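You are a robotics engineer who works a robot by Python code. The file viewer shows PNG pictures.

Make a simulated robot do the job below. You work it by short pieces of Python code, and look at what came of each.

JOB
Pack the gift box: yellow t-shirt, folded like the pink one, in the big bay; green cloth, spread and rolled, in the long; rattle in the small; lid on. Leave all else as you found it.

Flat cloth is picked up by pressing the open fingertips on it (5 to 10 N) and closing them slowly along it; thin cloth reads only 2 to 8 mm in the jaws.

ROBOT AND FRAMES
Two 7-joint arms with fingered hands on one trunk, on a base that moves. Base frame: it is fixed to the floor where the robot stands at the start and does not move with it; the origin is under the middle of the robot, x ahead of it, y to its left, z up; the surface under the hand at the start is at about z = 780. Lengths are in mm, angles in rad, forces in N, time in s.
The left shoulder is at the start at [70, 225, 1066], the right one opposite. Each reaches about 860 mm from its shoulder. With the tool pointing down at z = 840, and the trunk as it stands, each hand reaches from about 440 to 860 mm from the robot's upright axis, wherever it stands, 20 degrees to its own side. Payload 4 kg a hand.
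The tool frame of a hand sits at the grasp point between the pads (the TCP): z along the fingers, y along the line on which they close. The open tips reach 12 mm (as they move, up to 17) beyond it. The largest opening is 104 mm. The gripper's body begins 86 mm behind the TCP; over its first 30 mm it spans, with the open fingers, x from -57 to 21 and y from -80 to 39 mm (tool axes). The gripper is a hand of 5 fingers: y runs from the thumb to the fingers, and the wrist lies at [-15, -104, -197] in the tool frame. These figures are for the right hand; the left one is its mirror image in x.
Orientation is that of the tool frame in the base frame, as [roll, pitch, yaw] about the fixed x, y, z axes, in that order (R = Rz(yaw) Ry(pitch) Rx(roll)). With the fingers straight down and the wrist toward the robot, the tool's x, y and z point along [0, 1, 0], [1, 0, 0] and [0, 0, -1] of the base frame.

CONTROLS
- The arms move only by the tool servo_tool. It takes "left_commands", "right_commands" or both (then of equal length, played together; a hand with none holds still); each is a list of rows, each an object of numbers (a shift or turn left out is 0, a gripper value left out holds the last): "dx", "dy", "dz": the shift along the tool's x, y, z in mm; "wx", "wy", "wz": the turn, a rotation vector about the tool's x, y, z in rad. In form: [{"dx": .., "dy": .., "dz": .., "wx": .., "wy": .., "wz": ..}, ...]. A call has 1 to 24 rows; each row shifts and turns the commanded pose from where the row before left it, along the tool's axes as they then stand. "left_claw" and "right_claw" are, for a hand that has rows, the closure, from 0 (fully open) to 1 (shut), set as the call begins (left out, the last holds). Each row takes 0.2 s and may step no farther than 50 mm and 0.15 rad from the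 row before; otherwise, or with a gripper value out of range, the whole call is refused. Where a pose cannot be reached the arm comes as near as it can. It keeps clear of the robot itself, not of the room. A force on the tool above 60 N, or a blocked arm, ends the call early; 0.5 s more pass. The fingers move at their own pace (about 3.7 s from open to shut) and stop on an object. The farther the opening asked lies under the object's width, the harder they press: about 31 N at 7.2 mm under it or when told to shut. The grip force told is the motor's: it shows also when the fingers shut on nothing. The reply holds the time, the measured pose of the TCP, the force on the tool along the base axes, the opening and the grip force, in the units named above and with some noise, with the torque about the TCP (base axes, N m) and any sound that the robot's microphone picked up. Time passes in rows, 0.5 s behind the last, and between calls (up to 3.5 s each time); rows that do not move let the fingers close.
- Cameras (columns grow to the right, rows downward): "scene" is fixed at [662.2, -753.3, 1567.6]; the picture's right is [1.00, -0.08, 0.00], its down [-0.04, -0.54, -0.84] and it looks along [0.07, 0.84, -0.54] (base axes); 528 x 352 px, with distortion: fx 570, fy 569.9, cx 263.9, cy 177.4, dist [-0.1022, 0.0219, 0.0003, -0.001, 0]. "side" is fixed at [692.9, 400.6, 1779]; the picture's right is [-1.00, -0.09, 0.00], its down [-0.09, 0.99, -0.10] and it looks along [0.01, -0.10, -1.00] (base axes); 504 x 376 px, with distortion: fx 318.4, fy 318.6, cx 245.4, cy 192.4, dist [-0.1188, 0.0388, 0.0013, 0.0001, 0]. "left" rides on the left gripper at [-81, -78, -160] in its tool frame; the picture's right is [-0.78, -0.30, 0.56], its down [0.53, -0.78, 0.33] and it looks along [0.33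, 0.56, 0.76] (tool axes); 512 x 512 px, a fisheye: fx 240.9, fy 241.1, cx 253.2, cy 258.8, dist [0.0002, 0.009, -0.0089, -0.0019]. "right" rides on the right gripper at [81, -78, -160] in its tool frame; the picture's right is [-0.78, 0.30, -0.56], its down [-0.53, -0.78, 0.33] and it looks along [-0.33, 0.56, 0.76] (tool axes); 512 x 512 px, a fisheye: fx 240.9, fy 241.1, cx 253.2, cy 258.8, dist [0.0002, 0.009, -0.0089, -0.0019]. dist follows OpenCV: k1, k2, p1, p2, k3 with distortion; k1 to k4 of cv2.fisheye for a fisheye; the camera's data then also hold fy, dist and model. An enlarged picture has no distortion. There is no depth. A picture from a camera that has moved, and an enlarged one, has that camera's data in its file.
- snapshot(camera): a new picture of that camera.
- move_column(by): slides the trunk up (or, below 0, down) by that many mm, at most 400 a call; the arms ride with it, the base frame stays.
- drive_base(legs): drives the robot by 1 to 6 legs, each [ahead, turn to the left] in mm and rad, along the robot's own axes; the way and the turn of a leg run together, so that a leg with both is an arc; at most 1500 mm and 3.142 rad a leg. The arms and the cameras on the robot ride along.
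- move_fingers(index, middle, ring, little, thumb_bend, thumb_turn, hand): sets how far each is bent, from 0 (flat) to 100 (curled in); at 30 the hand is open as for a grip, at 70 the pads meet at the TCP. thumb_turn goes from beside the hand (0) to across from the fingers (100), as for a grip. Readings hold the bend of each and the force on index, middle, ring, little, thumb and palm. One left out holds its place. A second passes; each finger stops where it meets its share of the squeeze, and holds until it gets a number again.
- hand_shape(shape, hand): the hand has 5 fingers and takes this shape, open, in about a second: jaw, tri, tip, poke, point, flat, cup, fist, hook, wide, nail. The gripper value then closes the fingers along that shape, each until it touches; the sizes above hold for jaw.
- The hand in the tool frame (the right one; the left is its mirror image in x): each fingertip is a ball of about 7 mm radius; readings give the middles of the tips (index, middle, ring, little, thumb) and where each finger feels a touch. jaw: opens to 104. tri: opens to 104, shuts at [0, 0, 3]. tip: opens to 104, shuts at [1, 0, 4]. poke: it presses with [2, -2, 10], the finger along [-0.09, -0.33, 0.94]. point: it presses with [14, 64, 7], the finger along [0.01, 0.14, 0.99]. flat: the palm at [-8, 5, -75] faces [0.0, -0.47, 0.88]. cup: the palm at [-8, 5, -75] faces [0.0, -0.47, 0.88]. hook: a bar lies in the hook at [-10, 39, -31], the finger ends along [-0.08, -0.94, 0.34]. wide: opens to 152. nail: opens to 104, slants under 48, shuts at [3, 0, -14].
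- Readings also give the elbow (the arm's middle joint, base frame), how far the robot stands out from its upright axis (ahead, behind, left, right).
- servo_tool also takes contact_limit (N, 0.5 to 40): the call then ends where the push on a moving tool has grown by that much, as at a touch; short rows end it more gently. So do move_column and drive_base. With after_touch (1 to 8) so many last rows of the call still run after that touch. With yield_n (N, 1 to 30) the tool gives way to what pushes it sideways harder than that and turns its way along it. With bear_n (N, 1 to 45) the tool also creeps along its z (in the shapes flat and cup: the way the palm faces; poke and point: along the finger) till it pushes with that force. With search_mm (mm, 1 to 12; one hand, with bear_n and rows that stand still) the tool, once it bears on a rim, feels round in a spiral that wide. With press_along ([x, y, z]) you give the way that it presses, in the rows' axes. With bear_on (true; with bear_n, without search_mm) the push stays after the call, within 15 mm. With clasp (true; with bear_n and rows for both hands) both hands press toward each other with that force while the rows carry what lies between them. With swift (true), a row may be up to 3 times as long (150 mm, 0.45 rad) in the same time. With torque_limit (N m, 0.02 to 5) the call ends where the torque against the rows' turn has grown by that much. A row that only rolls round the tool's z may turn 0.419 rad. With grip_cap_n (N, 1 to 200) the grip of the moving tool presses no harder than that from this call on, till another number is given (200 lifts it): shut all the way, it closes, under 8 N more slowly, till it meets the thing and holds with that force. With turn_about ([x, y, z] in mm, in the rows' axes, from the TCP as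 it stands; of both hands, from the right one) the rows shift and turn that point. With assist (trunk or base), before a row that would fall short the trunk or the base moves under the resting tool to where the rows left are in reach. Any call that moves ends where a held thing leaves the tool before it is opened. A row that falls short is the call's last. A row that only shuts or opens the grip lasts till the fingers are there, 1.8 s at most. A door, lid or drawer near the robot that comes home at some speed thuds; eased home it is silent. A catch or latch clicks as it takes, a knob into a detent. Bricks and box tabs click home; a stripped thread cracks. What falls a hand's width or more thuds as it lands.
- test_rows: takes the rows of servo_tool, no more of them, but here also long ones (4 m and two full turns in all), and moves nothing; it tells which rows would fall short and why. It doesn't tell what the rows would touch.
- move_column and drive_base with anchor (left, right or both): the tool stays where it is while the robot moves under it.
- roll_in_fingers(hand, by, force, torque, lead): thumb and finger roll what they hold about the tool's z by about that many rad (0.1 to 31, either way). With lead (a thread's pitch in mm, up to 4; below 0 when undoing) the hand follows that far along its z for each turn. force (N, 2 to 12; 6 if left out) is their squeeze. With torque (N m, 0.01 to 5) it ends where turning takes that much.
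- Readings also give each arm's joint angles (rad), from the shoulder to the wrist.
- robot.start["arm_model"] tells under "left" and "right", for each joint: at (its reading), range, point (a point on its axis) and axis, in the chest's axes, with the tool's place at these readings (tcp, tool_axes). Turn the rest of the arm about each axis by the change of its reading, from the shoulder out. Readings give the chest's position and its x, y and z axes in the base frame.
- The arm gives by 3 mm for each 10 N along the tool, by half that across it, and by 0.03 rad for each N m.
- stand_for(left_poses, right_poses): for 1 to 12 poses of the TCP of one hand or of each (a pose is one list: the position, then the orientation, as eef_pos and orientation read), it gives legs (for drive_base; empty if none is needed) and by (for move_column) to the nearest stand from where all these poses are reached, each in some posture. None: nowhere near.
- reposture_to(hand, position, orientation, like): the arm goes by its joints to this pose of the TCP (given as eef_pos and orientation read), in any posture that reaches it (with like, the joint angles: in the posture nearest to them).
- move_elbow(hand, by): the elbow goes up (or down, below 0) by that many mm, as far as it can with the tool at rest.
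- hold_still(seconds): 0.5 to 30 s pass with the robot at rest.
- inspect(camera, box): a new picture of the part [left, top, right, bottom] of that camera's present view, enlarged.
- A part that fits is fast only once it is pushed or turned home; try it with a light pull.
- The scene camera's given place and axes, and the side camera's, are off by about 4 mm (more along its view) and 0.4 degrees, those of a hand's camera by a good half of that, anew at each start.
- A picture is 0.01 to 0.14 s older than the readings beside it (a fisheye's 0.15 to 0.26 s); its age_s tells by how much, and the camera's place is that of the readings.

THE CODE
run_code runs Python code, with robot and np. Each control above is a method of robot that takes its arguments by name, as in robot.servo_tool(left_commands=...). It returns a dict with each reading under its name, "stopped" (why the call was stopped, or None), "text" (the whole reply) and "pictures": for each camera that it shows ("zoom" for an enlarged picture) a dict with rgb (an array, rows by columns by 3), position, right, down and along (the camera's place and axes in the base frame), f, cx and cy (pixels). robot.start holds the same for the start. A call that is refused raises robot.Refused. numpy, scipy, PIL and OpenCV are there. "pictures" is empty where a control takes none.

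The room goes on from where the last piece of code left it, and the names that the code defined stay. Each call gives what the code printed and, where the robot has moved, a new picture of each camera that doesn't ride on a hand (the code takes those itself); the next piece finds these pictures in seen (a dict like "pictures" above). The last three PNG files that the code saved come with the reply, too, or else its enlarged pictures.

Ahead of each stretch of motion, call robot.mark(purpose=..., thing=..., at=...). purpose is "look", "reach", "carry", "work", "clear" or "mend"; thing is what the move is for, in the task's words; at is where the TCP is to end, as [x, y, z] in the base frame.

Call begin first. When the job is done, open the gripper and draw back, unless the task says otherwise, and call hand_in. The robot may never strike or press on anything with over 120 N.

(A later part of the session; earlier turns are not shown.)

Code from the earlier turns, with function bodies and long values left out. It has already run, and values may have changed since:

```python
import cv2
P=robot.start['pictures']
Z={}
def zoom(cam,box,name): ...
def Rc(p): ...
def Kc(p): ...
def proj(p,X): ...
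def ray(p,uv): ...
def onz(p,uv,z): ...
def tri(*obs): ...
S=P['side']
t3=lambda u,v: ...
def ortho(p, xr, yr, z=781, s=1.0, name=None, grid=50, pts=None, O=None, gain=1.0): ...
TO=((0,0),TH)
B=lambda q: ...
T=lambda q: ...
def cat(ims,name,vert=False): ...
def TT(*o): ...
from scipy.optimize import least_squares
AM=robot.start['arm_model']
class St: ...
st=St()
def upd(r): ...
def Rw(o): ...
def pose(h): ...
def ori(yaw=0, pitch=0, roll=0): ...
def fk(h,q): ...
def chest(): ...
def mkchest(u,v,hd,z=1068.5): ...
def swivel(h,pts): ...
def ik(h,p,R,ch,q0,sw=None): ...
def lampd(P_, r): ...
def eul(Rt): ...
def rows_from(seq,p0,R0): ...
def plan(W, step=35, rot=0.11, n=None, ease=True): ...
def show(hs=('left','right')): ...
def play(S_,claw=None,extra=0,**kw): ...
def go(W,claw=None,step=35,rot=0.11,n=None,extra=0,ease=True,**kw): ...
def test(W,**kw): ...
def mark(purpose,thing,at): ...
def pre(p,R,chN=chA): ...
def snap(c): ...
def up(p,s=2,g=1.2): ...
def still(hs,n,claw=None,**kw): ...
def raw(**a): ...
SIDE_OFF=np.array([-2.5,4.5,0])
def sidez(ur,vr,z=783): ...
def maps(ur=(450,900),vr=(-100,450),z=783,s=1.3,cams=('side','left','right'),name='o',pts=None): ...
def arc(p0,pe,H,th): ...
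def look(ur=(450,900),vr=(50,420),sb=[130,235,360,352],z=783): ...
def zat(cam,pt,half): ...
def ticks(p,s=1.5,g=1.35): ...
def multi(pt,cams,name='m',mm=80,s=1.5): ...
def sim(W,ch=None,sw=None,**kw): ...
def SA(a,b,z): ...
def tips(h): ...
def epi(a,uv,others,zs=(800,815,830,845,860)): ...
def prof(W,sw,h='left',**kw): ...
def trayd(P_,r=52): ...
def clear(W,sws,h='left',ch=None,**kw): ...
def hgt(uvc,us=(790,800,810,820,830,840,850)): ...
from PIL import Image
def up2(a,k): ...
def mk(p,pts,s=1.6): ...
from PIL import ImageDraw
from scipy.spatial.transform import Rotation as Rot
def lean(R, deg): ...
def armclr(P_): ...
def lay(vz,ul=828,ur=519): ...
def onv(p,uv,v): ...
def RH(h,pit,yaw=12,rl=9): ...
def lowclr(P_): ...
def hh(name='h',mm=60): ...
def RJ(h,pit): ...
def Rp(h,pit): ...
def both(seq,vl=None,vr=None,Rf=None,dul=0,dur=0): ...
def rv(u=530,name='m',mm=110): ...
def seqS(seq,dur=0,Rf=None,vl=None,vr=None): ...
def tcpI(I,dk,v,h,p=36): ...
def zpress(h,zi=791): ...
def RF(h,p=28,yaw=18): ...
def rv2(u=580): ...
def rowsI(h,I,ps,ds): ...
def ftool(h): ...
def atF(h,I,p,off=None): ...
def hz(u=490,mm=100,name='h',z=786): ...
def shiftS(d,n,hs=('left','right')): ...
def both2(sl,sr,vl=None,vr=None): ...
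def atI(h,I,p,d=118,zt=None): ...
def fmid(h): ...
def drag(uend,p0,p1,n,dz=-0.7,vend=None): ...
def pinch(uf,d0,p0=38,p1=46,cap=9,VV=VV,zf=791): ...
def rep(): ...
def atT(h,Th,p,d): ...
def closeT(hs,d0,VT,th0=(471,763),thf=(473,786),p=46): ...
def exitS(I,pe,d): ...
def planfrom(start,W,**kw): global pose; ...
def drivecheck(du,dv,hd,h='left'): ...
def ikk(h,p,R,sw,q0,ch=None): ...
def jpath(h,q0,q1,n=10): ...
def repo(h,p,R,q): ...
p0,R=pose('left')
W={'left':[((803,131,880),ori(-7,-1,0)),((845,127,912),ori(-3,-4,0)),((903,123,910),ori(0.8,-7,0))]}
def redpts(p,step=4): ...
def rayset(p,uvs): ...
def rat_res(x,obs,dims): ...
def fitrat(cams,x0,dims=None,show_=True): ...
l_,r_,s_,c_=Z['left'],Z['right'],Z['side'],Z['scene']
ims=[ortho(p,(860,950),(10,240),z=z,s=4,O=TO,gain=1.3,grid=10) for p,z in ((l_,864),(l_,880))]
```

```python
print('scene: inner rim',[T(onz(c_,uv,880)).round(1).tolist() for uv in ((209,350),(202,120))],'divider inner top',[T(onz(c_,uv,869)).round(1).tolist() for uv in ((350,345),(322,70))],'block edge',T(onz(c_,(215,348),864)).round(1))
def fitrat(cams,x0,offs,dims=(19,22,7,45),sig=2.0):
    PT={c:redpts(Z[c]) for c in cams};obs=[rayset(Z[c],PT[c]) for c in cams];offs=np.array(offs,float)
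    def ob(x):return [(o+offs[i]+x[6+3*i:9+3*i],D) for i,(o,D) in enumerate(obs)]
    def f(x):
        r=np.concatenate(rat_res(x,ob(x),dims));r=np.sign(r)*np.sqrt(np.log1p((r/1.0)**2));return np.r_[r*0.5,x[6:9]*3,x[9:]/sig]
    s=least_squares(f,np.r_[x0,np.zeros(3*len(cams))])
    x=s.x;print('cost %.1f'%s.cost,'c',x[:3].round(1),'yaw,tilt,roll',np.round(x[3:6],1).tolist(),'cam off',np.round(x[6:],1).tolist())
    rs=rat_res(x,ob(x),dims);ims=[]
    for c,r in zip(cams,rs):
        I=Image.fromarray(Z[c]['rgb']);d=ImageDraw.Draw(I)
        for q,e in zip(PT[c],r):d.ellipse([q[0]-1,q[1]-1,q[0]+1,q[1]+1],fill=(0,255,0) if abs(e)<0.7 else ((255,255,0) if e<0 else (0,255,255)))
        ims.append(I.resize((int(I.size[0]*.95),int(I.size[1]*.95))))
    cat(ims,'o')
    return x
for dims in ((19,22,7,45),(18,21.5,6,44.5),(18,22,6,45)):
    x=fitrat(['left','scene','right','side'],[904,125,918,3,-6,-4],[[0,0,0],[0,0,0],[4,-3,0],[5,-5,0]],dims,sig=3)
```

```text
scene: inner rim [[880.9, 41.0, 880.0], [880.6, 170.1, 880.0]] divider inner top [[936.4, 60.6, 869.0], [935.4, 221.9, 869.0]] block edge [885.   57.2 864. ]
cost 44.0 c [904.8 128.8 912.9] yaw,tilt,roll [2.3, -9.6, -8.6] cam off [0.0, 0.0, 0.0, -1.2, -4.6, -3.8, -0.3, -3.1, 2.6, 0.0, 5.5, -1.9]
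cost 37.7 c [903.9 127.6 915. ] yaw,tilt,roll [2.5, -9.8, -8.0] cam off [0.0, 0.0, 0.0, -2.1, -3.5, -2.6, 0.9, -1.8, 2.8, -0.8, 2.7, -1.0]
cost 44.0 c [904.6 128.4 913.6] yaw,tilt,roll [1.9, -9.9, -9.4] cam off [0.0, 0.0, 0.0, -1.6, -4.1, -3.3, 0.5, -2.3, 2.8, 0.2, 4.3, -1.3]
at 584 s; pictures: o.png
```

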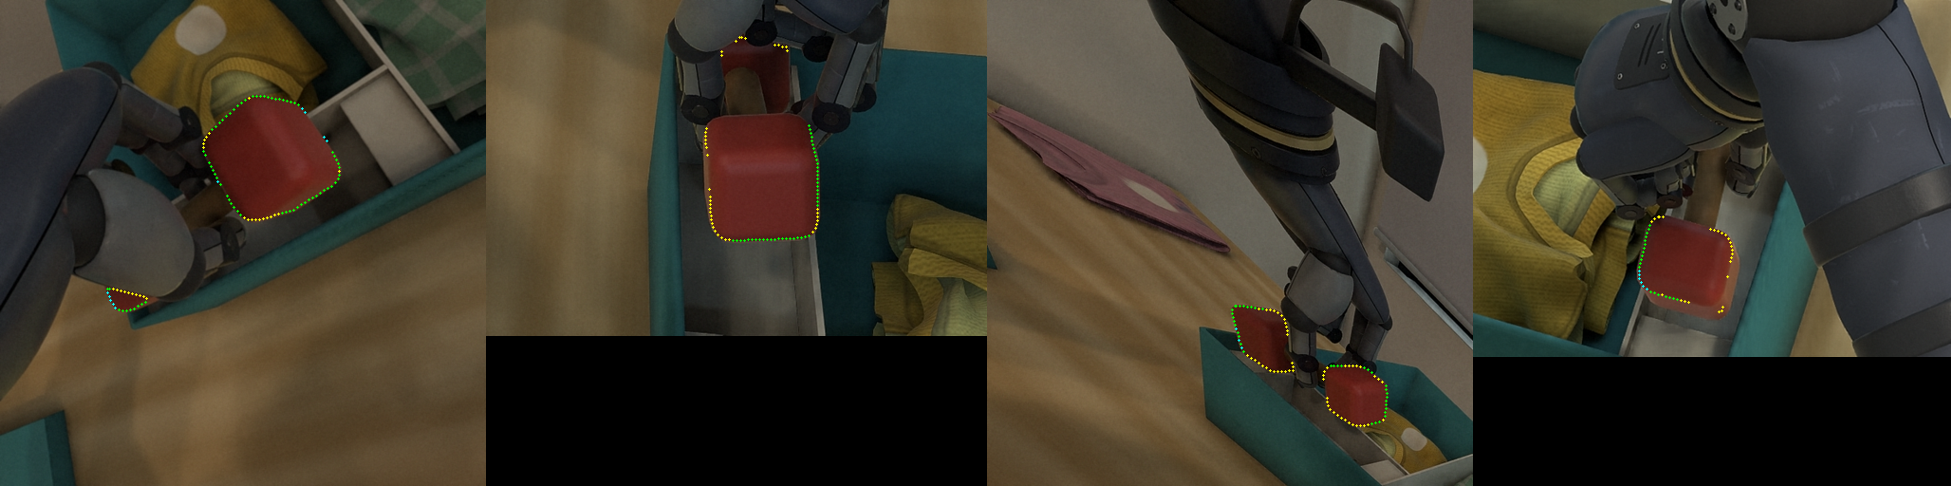

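```python
p0,R0=pose('left');cr=np.array([904.3,128,914.5]);ct=R0.T@(cr-p0);print('rattle in tool',ct.round(1))
R1=Rot.from_euler('z',-1.3,degrees=True).as_matrix()@Rot.from_euler('y',4,degrees=True).as_matrix()@Rot.from_euler('x',9,degrees=True).as_matrix()@R0
def atC(c,R=R1):return (np.array(c,float)-R@ct,R)
W={'left':[atC((906,119.5,910)),atC((906,119,882))]}
print(W['left'][-1][0],test(W)['text'].split('\n')[0])
mark('carry','rattle',W['left'][-1][0])
go(W,step=8,rot=0.05,contact_limit=5)
show(['left']);print(ftool('left')[[0,1,4]].round(1),st.r['left_touch'])
ims=[]
for c,mm in (('left',115),('scene',62),('right',62),('side',38)):
    p=zat(c,(903,123,875),mm);p2=dict(p);p2['rgb']=np.clip(p['rgb']*1.4,0,255).astype(np.uint8);ims.append(ticks(p2,1.7))
cat(ims[:2],'h');cat(ims[2:],'m')
```

```text
rattle in tool [ 4.9  0.  -5.4]
3 rows: every row is in reach
left fingertips at the last pose, as now bent (base frame): [[916.0, -83.0, 869.0], [921.0, -66.0, 872.0], [917.0, -60.0, 937.0], [919.0, -49.0, 945.0], [897.0, -71.0, 877.0]]
[904.8 115.  876. ] every row is in reach
  | left joints allow a turn about the tool's z of: [1.745, -1.396]
left p [904.4 115.5 876.5] y [0.98, 0.01, -0.19] z [-0.19, 0.16, -0.97] F [ 0.2 -0.2  0.9] w 9.4 g 0.6 ff [0.2, 0.4, 0.0, 0.1, 0.5, 0.0] 
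    elbow [ 636.1  318.  1007. ] sw 50 q [1.03, 0.08, -1.05, 1.4, 0.48, -1.67, 0.74] lamp 121
t 586.5 stopped None chest [ 328.8   21.6 1172.5] hd 10.9
[[ -8.8   9.8   3.6]
 [  9.8  10.9   4.7]
 [ -0.5 -12.    2. ]] [None, [8.6, 6.8, 0.2], None, None, [0.2, -7.4, -3.0]]
at 587 s; pictures: scene, side, h.png, m.png
```

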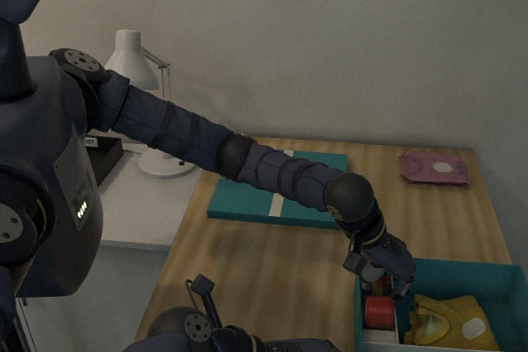

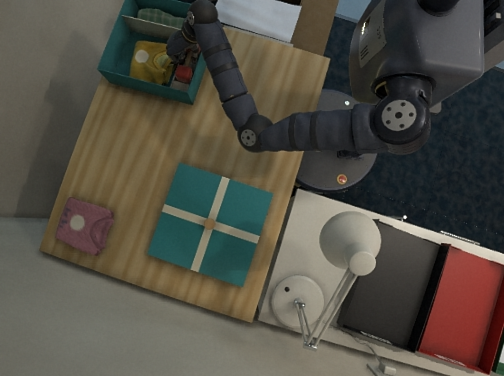

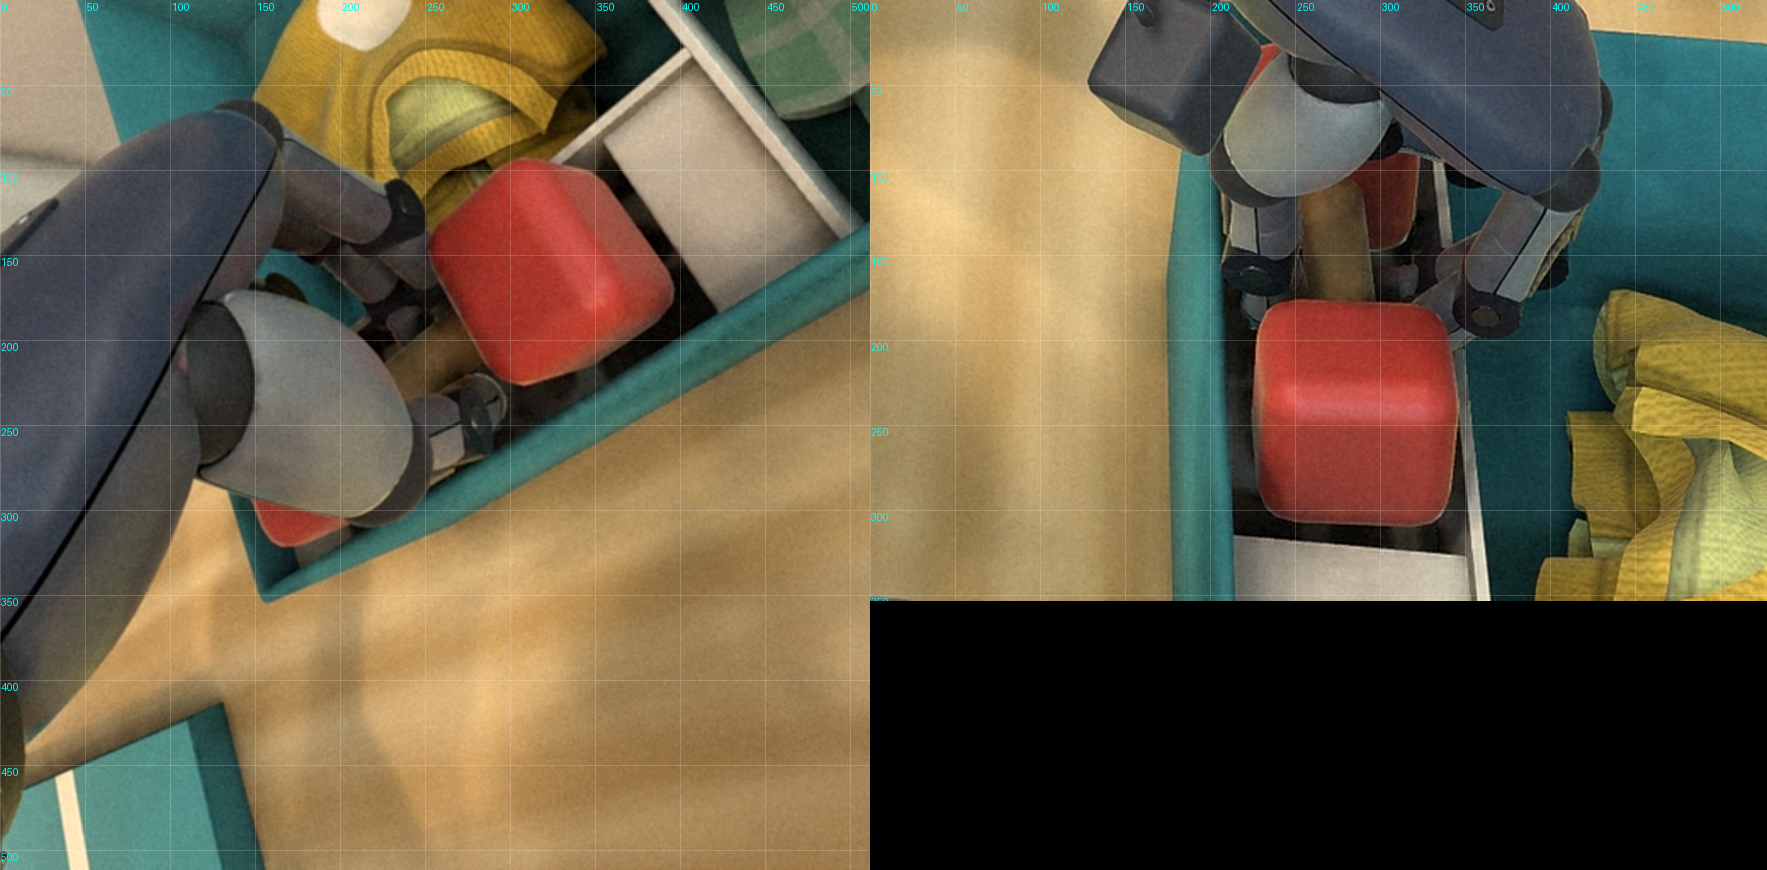

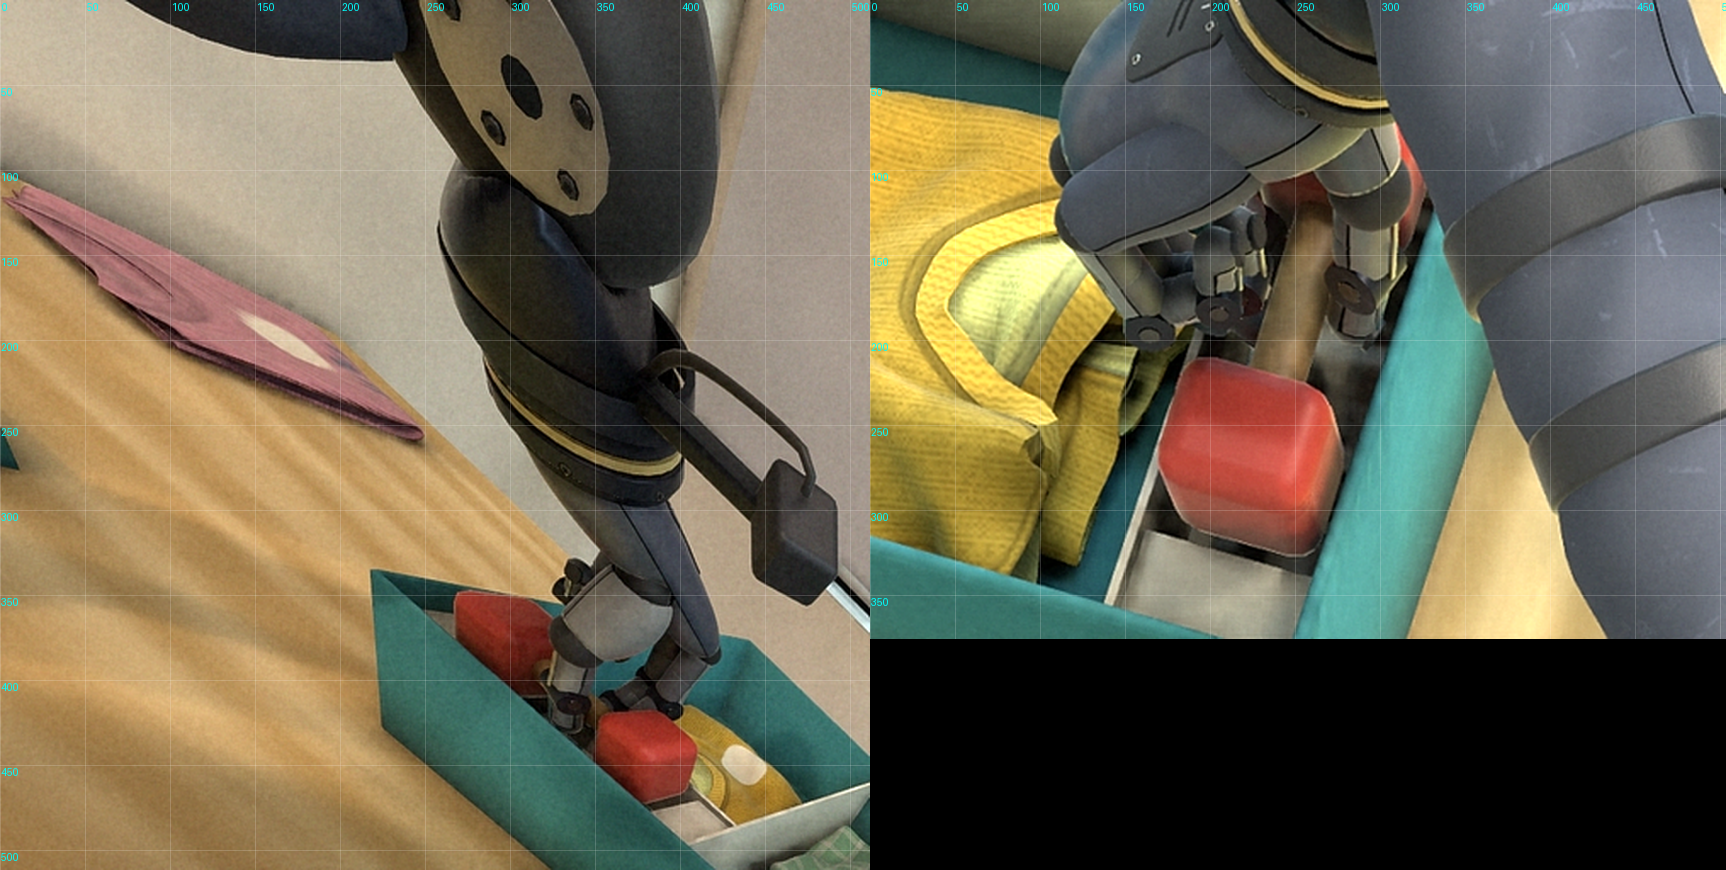

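```python
p0,R=pose('left')
mark('clear','rattle',(885,150,935))
play({'left':[(p0+np.array(d),R) for d in ((0,0,0),(0,0,0.5),(0,0,1.5),(0,0,2))]},claw={'left':0.78},extra=1)
print(ftool('left')[[0,1,4]].round(1),st.r['left_finger forces'])
W={'left':[(p0+np.array([0,0,30]),R),((885,150,935),ori(5,-3,0))]}
go(W,step=18)
show(['left'])
ims=[]
for c,mm in (('left',100),('scene',62),('side',38)):
    p=zat(c,(903,123,860),mm);p2=dict(p);p2['rgb']=np.clip(p['rgb']*1.4,0,255).astype(np.uint8);ims.append(ticks(p2,1.25))
cat(ims,'h')
```

```text
| left joints allow a turn about the tool's z of: [1.745, -1.396]
[[-10.   16.    4.3]
 [  9.   16.9   3.1]
 [ -0.7 -16.8   1.5]] [0.0, 0.0, 0.1, 0.1, 0.0, 0.0]
  | left joints allow a turn about the tool's z of: [2.618, -2.269]
left p [884.9 151.7 935.6] y [1.0, 0.08, -0.05] z [-0.05, -0.01, -1.0] F [-0.7 -0.9  0.6] w 22.9 g 0.1 ff [0.0, 0.0, 0.0, 0.0, 0.1, 0.0] 
    elbow [ 615.2  383.1 1011. ] sw 52 q [1.02, 0.28, -0.97, 1.72, 0.55, -1.68, 0.91] lamp 96
t 590.3 stopped None chest [ 328.6   21.8 1173.2] hd 10.9
at 590 s; pictures: scene, side, h.png
```

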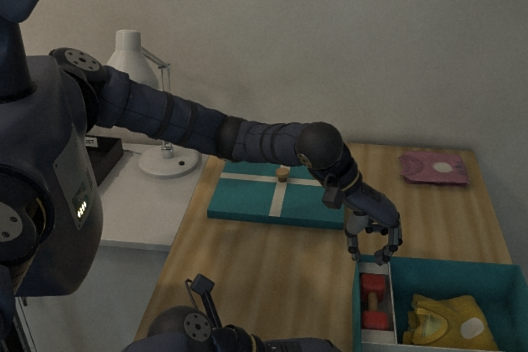

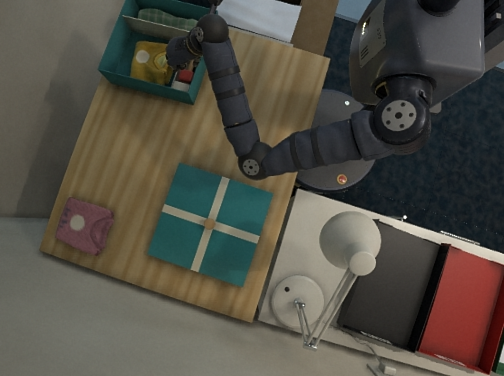

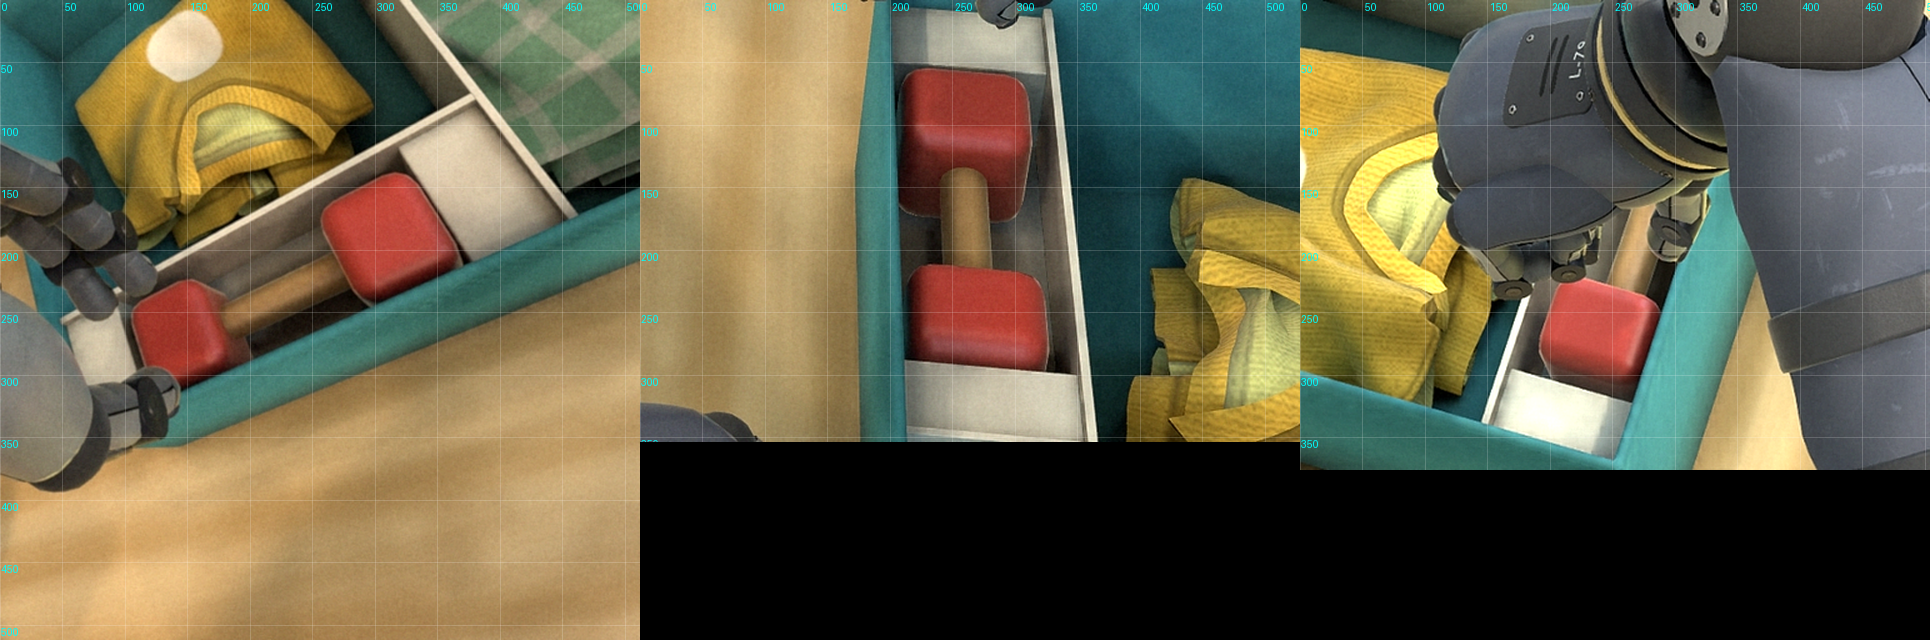

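```python
show()
a=snap('scene');b=snap('side')
cat([up(a,1.8,1.2),up(b,1.8,1.2)],'all')
```

```text
left p [884.9 151.7 935.6] y [1.0, 0.08, -0.05] z [-0.05, -0.01, -1.0] F [-0.7 -0.9  0.6] w 22.9 g 0.1 ff [0.0, 0.0, 0.0, 0.0, 0.1, 0.0] 
    elbow [ 615.2  383.1 1011. ] sw 52 q [1.02, 0.28, -0.97, 1.72, 0.55, -1.68, 0.91] lamp 96
right p [ 820.2 -152.1  953. ] y [0.91, 0.26, 0.34] z [0.32, 0.1, -0.94] F [-0.3 -1.2  2.1] w 42.6 g 0.1 ff [0.0, 0.1, 0.1, 0.0, 0.0, 0.0] 
    elbow [ 549.4 -497.4 1145. ] sw 94 q [1.01, 1.46, -1.31, 2.51, 0.34, -1.0, 1.32] lamp 575
t 590.3 stopped None chest [ 328.6   21.8 1173.2] hd 10.9
at 590 s; pictures: all.png
```

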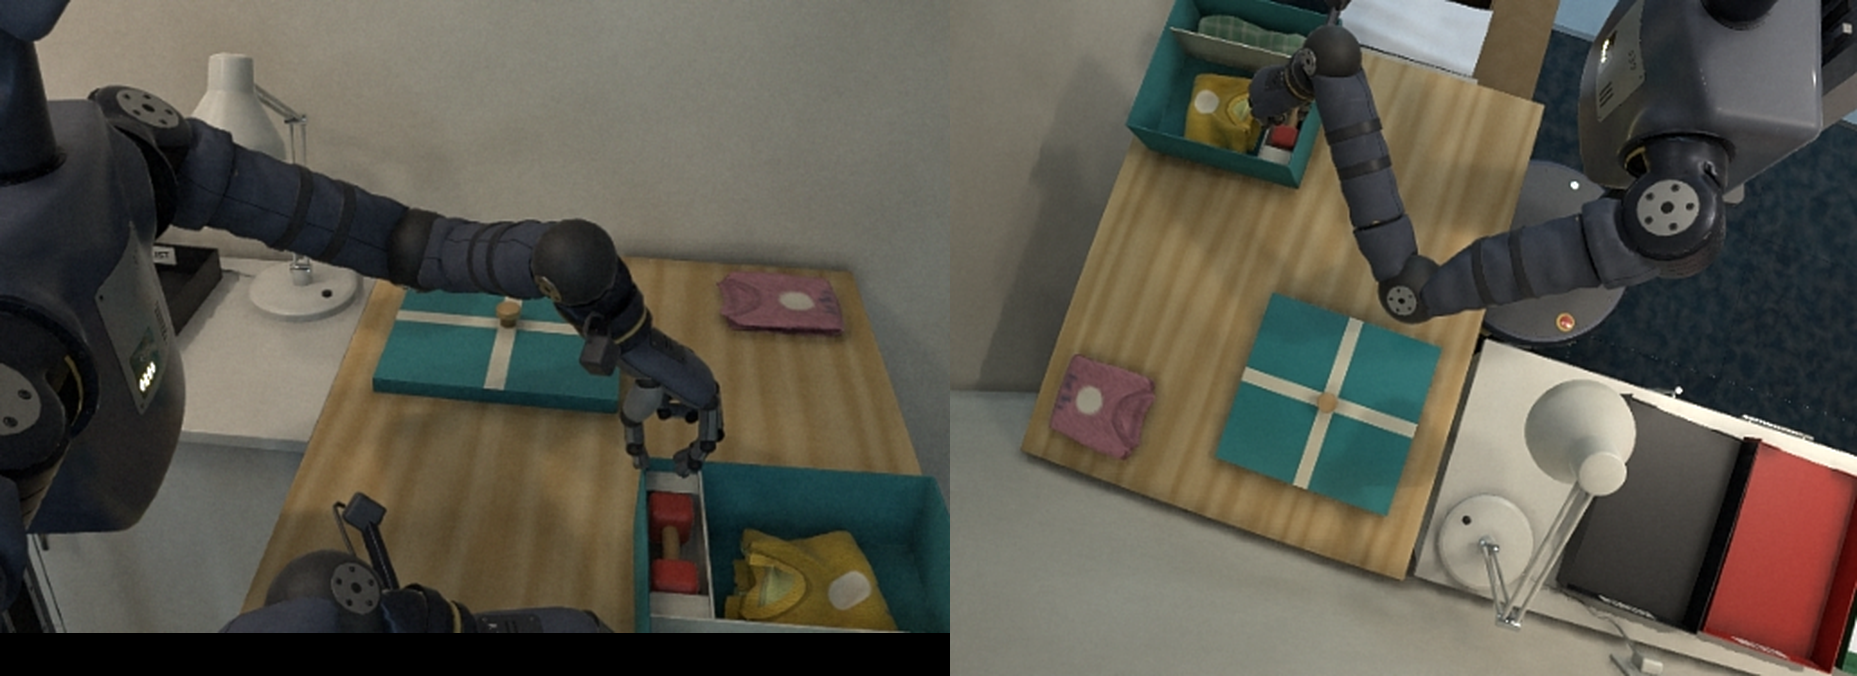

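```python
print(SIDE_OFF, P.keys(), S is P['side'])
multi((699,571,822),['scene','side','right'],name='knob',mm=55,s=1.15)
maps((500,900),(380,770),z=802,s=1.5,cams=('side','left','right'),name='lid')
maps((830,1220),(-110,270),z=880,s=1.5,cams=('side','left','right'),name='box')
```

```text
[-2.5  4.5  0. ] dict_keys(['scene', 'right', 'left', 'side']) True
Traceback (most recent call last):
  File "code263", line 2, in <module>
    multi((699,571,822),['scene','side','right'],name='knob',mm=55,s=1.15)
    ~~~~~^^^^^^^^^^^^^^^^^^^^^^^^^^^^^^^^^^^^^^^^^^^^^^^^^^^^^^^^^^^^^^^^^
  File "code26", line 19, in multi
    ims.append(ticks(zat(c,pt,half),s))
                     ~~~^^^^^^^^^^^
  File "code26", line 6, in zat
    z=dict(robot.inspect(camera=cam,box=[int(max(0,c[0]-hx)),int(max(0,c[1]-hy)),int(min(W,c[0]+hx)),int(min(H,c[1]+hy))])['pictures']['zoom'])
           ~~~~~~~~~~~~~^^^^^^^^^^^^^^^^^^^^^^^^^^^^^^^^^^^^^^^^^^^^^^^^^^^^^^^^^^^^^^^^^^^^^^^^^^^^^^^^^^^^^^^^^^^^^^^^^^
Refused: -15 is not a number from 0 to 512
at 590 s; pictures: 1478_zoom.png, 1479_zoom.png
```

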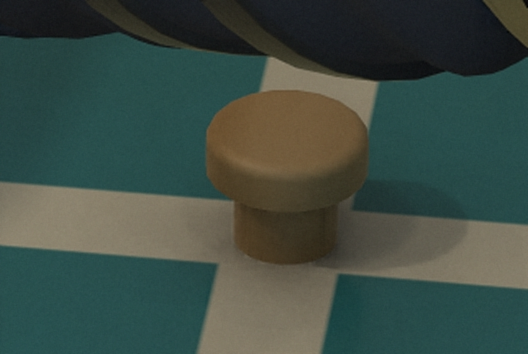

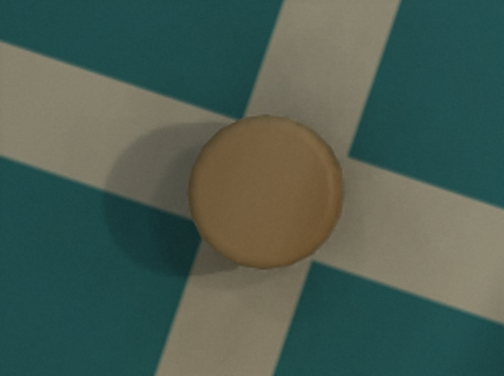

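```python
maps((500,900),(380,770),z=802,s=2.2,cams=('side','left'),name='lid')
maps((830,1220),(-110,270),z=880,s=1.6,cams=('side','left','right'),name='box')
```

```text
at 590 s; pictures: lid.png, box.png
```

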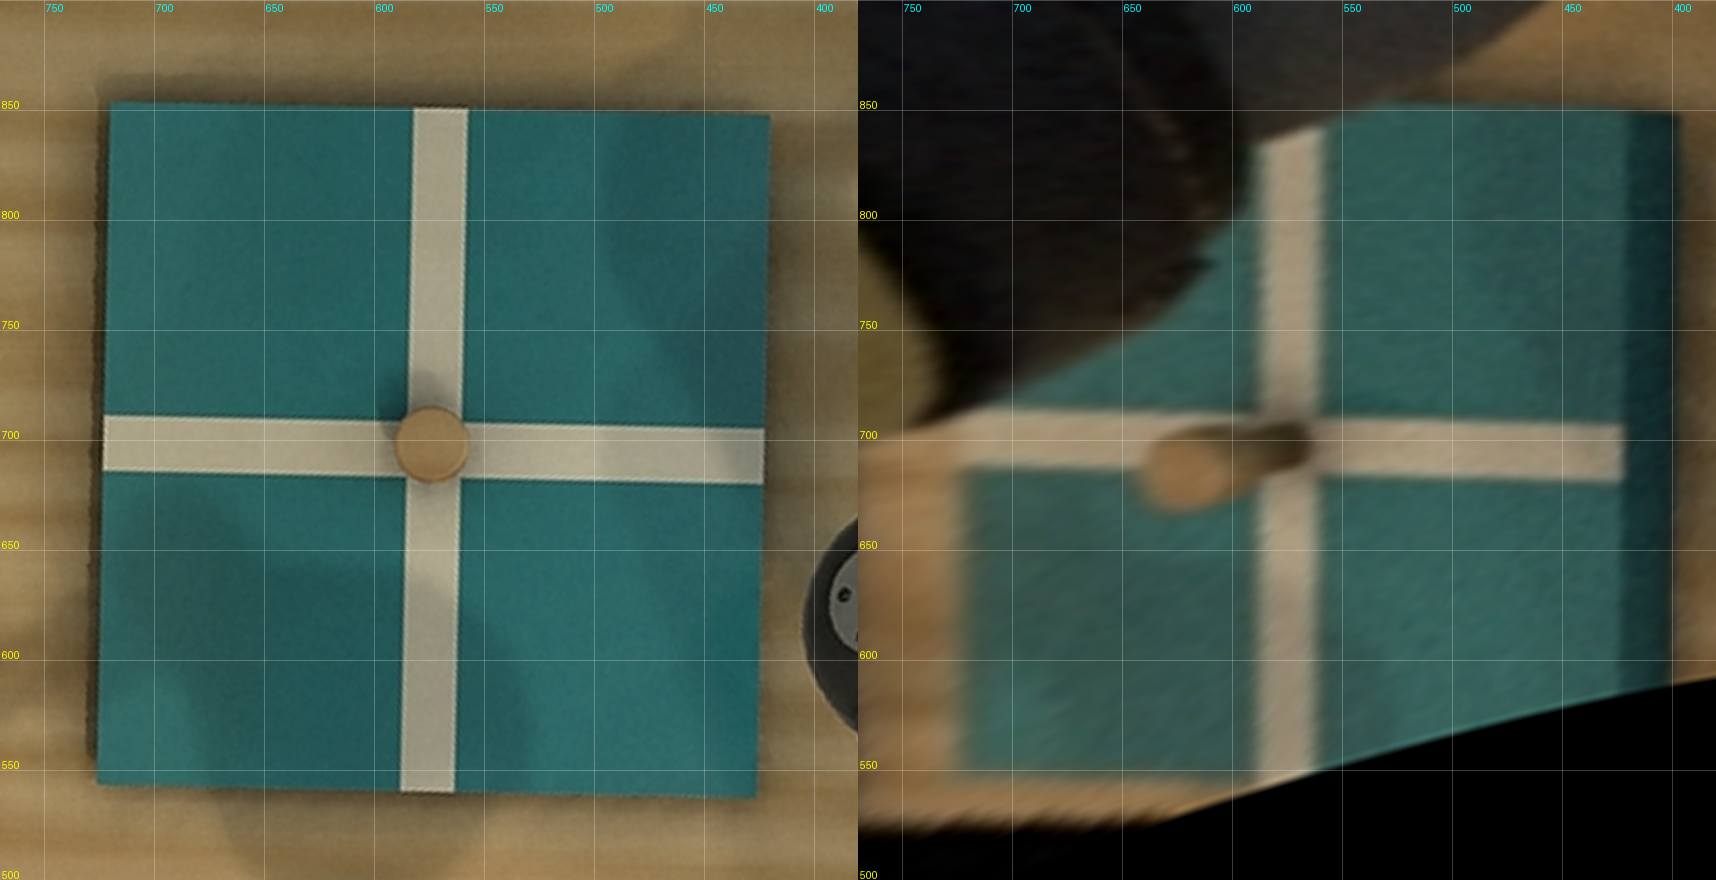

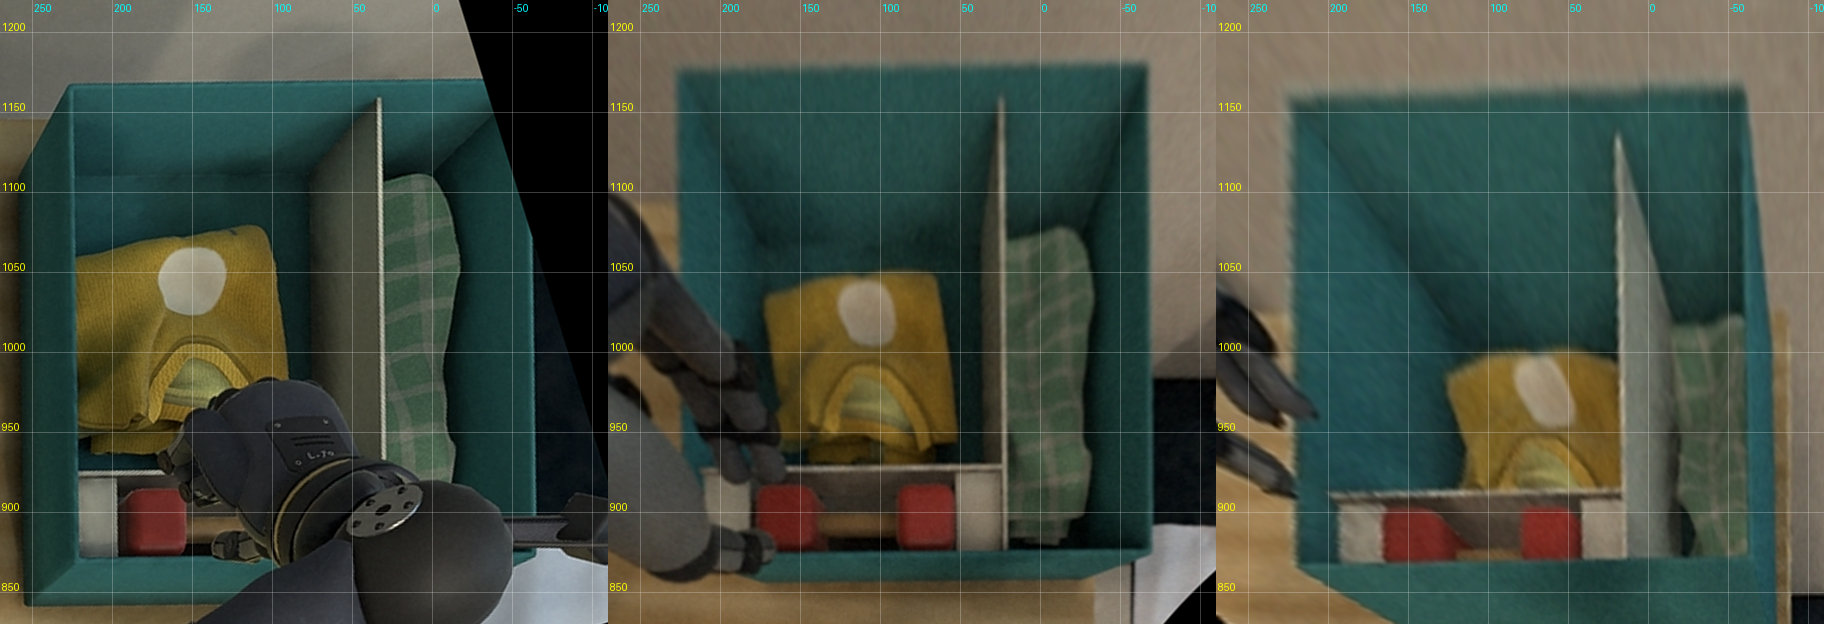

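```python
print(ftool('left').round(1)); print(np.round(AM['left']['range'],2).tolist())
def lidd(P_,p,r=55):
    best=1e9
    for a,b in zip(P_[:-1],P_[1:]):
        for t in np.linspace(0,1,20):
            x=a+(b-a)*t
            d=np.linalg.norm([max(abs(x[0]-p[0])-156,0),max(abs(x[1]-p[1])-151,0),max(abs(x[2]-(p[2]-27))-10,0)])
            best=min(best,d-r)
    return best
q0=np.array(st.r['left_joint angles'])
lo,hi=np.array(AM['left']['range']).T
for yaw in (0,10,20):
  for sw in (0,15,30):
    o=[]
    for p in [(699,571,880),(699,571,819),(715,550,880),(760,480,935),(860,330,940),(1025,76,930),(1025,76,900)]:
        q,e,pts,s=ikk('left',p,ori(yaw,0,0),sw,q0)
        o.append((round(e),round(s),round(lampd(np.vstack([pts[[1,3,5]],p]),55)),round(trayd(pts[[1,3,5]])),round(lidd(pts[[1,3,5]],p)),round(float(np.minimum(q-lo,hi-q).min()),2)))
    print(yaw,sw,o)
```

```text
[[ -9.8  17.5   3.7]
 [  8.8  19.    3.9]
 [ 24.6  -6.9 -54.7]
 [ 36.3  -8.3 -62.1]
 [  0.2 -18.7   2.3]]
[[-1.15, 2.97], [-0.4, 2.57], [-2.57, 2.57], [0.03, 2.51], [-2.86, 2.86], [-2.01, 2.01], [-3.0, 3.0]]
0 0 [(0, 0, 66, 53, 31, 0.16), (0, 0, 79, 45, 68, 0.31), (0, 0, 72, 49, 37, 0.17), (0, 0, 80, 60, 20, 0.07), (0, 0, 116, 73, 49, 0.18), (0, 1, 142, 189, 128, 0.0), (0, 0, 142, 177, 136, 0.0)]
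0 15 [(0, 15, 41, 82, 64, 0.28), (0, 15, 57, 78, 94, 0.43), (0, 15, 46, 76, 66, 0.29), (0, 15, 47, 71, 46, 0.18), (0, 15, 89, 81, 59, 0.23), (0, 15, 141, 193, 129, 0.1), (0, 15, 141, 181, 136, 0.11)]
0 30 [(0, 30, 15, 122, 93, 0.44), (0, 30, 32, 101, 116, 0.57), (0, 30, 17, 119, 94, 0.44), (0, 30, 10, 106, 73, 0.32), (0, 30, 57, 106, 74, 0.32), (0, 30, 140, 205, 132, 0.19), (0, 30, 139, 193, 140, 0.2)]
10 0 [(0, 0, 69, 48, 31, 0.2), (0, 0, 85, 43, 69, 0.37), (0, 0, 77, 44, 36, 0.22), (0, 0, 85, 56, 20, 0.09), (0, 0, 118, 71, 49, 0.18), (0, 5, 142, 195, 130, 0.0), (0, 4, 142, 183, 138, 0.0)]
10 15 [(0, 15, 47, 79, 63, 0.31), (0, 15, 63, 76, 93, 0.47), (0, 15, 51, 73, 66, 0.32), (0, 15, 51, 67, 45, 0.18), (0, 15, 93, 79, 57, 0.2), (0, 15, 142, 198, 131, 0.07), (0, 15, 142, 187, 138, 0.07)]
10 30 [(0, 30, 19, 116, 92, 0.45), (0, 30, 37, 94, 116, 0.6), (0, 30, 21, 117, 93, 0.45), (0, 30, 14, 102, 71, 0.3), (0, 30, 62, 104, 72, 0.26), (0, 30, 141, 210, 134, 0.16), (0, 30, 141, 198, 141, 0.16)]
20 0 [(0, 0, 72, 44, 30, 0.24), (0, 0, 90, 41, 70, 0.42), (0, 0, 82, 41, 35, 0.25), (0, 0, 89, 53, 18, 0.1), (0, 0, 121, 71, 48, 0.17), (0, 11, 142, 206, 134, 0.0), (0, 9, 142, 195, 141, 0.0)]
20 15 [(0, 15, 51, 77, 61, 0.33), (0, 15, 67, 75, 92, 0.5), (0, 15, 56, 70, 64, 0.33), (0, 15, 56, 63, 42, 0.16), (0, 15, 97, 79, 55, 0.16), (0, 15, 142, 208, 134, 0.03), (0, 15, 142, 197, 141, 0.03)]
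20 30 [(0, 30, 23, 113, 90, 0.45), (0, 30, 41, 90, 114, 0.61), (0, 30, 24, 114, 91, 0.44), (0, 30, 18, 97, 68, 0.26), (0, 30, 67, 104, 68, 0.2), (0, 30, 142, 219, 137, 0.11), (0, 30, 142, 207, 144, 0.11)]
at 590 s; pictures: none, as the robot has not moved
```

```python
print(st.r['text'][-900:])
c0,Rch=chest()
for h in ('left','right'):
    q=np.array(st.r[h+'_joint angles']);pts=fk(h,q)[2];print((pts@Rch.T+c0).round(0))
```

```text
taken
[[ 368.  187. 1170.]
 [ 355.  256. 1170.]
 [ 429.  298. 1120.]
 [ 615.  383. 1010.]
 [ 682.  315. 1044.]
 [ 790.  159. 1135.]
 [ 821.  161. 1090.]]
[[ 426. -117. 1170.]
 [ 440. -186. 1170.]
 [ 467. -281. 1165.]
 [ 549. -497. 1146.]
 [ 599. -411. 1128.]
 [ 666. -213. 1101.]
 [ 711. -200. 1071.]]
at 590 s; pictures: none, as the robot has not moved
```

```python
print({k:v for k,v in st.r.items() if 'stand' in k or 'robot' in k})
for hd,zc in ((10.9,1173),(0,1173),(-8,1173),(10.9,1120)):
  ch=mkchest(328.6,21.8,hd,zc)
  for yaw in (10,):
   for sw in (5,20,35):
    o=[]
    for p in [(699,571,870),(699,571,819),(725,562,865),(810,500,925),(930,320,940),(1025,76,930),(1025,76,900)]:
        q,e,pts,s=ikk('left',p,ori(yaw,0,0),sw,q0,ch)
        o.append((round(e),round(lampd(np.vstack([pts[[1,3,5]],p]),55)),round(trayd(pts[[1,3,5]])),round(lidd(pts[[1,3,5]],p)),round(float(np.minimum(q-lo,hi-q).min()),2)))
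    print(hd,zc,yaw,sw,o)
```

```text
{'robot x, y, heading': [326.7, -45.3, -0.019], 'stands out': [630.0, 270.0, 370.0, 620.0]}
10.9 1173 10 5 [(0, 66, 54, 47, 0.26), (0, 77, 53, 76, 0.4), (0, 68, 51, 59, 0.31), (0, 73, 73, 53, 0.24), (0, 117, 104, 77, 0.32), (0, 142, 195, 130, 0.0), (0, 142, 183, 138, 0.01)]
10.9 1173 10 20 [(0, 41, 94, 77, 0.38), (0, 55, 87, 101, 0.51), (0, 41, 85, 85, 0.42), (0, 38, 87, 73, 0.32), (0, 97, 116, 85, 0.35), (0, 142, 201, 132, 0.1), (0, 141, 190, 139, 0.1)]
10.9 1173 10 35 [(0, 13, 113, 104, 0.53), (0, 28, 95, 122, 0.65), (0, 11, 125, 109, 0.55), (0, 0, 119, 95, 0.44), (0, 75, 142, 98, 0.41), (0, 140, 216, 136, 0.18), (0, 140, 204, 143, 0.18)]
0 1173 10 5 [(0, 75, 40, 31, 0.21), (0, 93, 35, 63, 0.35), (0, 87, 38, 43, 0.25), (0, 94, 61, 38, 0.17), (0, 135, 83, 61, 0.23), (0, 152, 150, 108, 0.19), (0, 152, 138, 118, 0.2)]
0 1173 10 20 [(0, 53, 79, 67, 0.34), (0, 71, 75, 92, 0.47), (0, 58, 71, 75, 0.38), (0, 58, 75, 63, 0.27), (0, 116, 96, 70, 0.26), (0, 152, 159, 109, 0.33), (0, 152, 147, 119, 0.33)]
0 1173 10 35 [(0, 26, 116, 99, 0.5), (0, 42, 99, 118, 0.62), (0, 25, 118, 104, 0.53), (0, 18, 107, 89, 0.4), (0, 92, 125, 85, 0.34), (0, 151, 179, 115, 0.45), (0, 151, 166, 125, 0.45)]
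-8 1173 10 5 [(0, 81, 34, 21, 0.18), (0, 99, 26, 56, 0.31), (0, 99, 34, 32, 0.22), (0, 113, 55, 28, 0.13), (0, 154, 71, 50, 0.18), (0, 168, 125, 93, 0.32), (0, 168, 113, 104, 0.33)]
-8 1173 10 20 [(0, 58, 69, 59, 0.32), (0, 81, 65, 85, 0.45), (0, 75, 62, 68, 0.35), (0, 77, 70, 57, 0.25), (0, 134, 85, 61, 0.22), (0, 168, 136, 93, 0.36), (0, 168, 124, 105, 0.42)]
-8 1173 10 35 [(0, 32, 121, 95, 0.49), (0, 57, 107, 115, 0.6), (0, 40, 111, 100, 0.51), (0, 34, 102, 85, 0.39), (0, 109, 115, 78, 0.3), (0, 168, 159, 99, 0.37), (0, 167, 146, 111, 0.43)]
10.9 1120 10 5 [(0, 76, 15, 19, 0.13), (0, 86, 13, 46, 0.26), (0, 78, 11, 31, 0.17), (0, 81, 46, 28, 0.11), (0, 117, 78, 57, 0.21), (0, 126, 168, 117, 0.0), (0, 126, 152, 125, 0.0)]
10.9 1120 10 20 [(0, 55, 58, 54, 0.25), (0, 68, 52, 76, 0.38), (0, 56, 48, 61, 0.29), (0, 54, 59, 52, 0.2), (0, 101, 90, 65, 0.24), (0, 126, 174, 118, 0.08), (0, 126, 159, 126, 0.09)]
10.9 1120 10 35 [(0, 32, 97, 85, 0.41), (0, 46, 74, 104, 0.52), (0, 31, 95, 90, 0.43), (0, 22, 89, 77, 0.33), (0, 81, 116, 80, 0.31), (0, 126, 188, 123, 0.17), (0, 126, 173, 130, 0.18)]
at 590 s; pictures: none, as the robot has not moved
```

```python
YAW=10
pA=np.array([699,570,895.]);RA=ori(YAW,0,0)
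qA,e,pts,s=ikk('left',pA,RA,6,q0)
print(qA.round(2),e,s)
for x in jpath('left',q0,qA,14):print(x)
```

```text
[ 0.3  0.4  0.6  1.9  0.5 -1.8 -0.4] 4.227531455134235e-11 6.0000000393921535
([885, 151, 933], 52, 96, 175)
([887, 168, 943], 46, 93, 162)
([888, 189, 950], 41, 90, 150)
([887, 215, 955], 36, 86, 137)
([885, 244, 958], 31, 82, 126)
([880, 276, 958], 27, 79, 114)
([872, 311, 955], 23, 75, 104)
([860, 348, 950], 19, 72, 93)
([845, 386, 943], 16, 69, 84)
([825, 425, 934], 13, 66, 75)
([800, 463, 925], 10, 64, 67)
([771, 500, 914], 8, 62, 61)
([737, 536, 904], 7, 60, 58)
([699, 570, 895], 6, 57, 59)
at 590 s; pictures: none, as the robot has not moved
```

```python
mark('reach','lid',(699,570,819))
repo('left',pA,RA,qA)
show(['left'])
multi((699,571,822),['scene','left'],name='knob',mm=55,s=1.6)
maps((500,900),(380,770),z=802,s=2.2,cams=('left',),name='lid')
maps((830,1220),(-110,270),z=880,s=2.4,cams=('side',),name='box')
```

```text
left p [698.8 570.3 895.1] y [0.98, 0.17, 0.0] z [0.0, -0.0, -1.0] F [ 0.9 -1.4 -0.7] w 22.9 g 0.1 ff [0.0, 0.1, 0.0, 0.0, 0.1, 0.0] 
    elbow [332.1 490.  937. ] sw 40 q [0.02, 0.76, 0.42, 1.92, 0.86, -1.48, -0.05] lamp -3
t 593.2 stopped None chest [ 328.6   21.7 1172.6] hd 10.9
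at 593 s; pictures: scene, side, knob.png, lid.png, box.png
```

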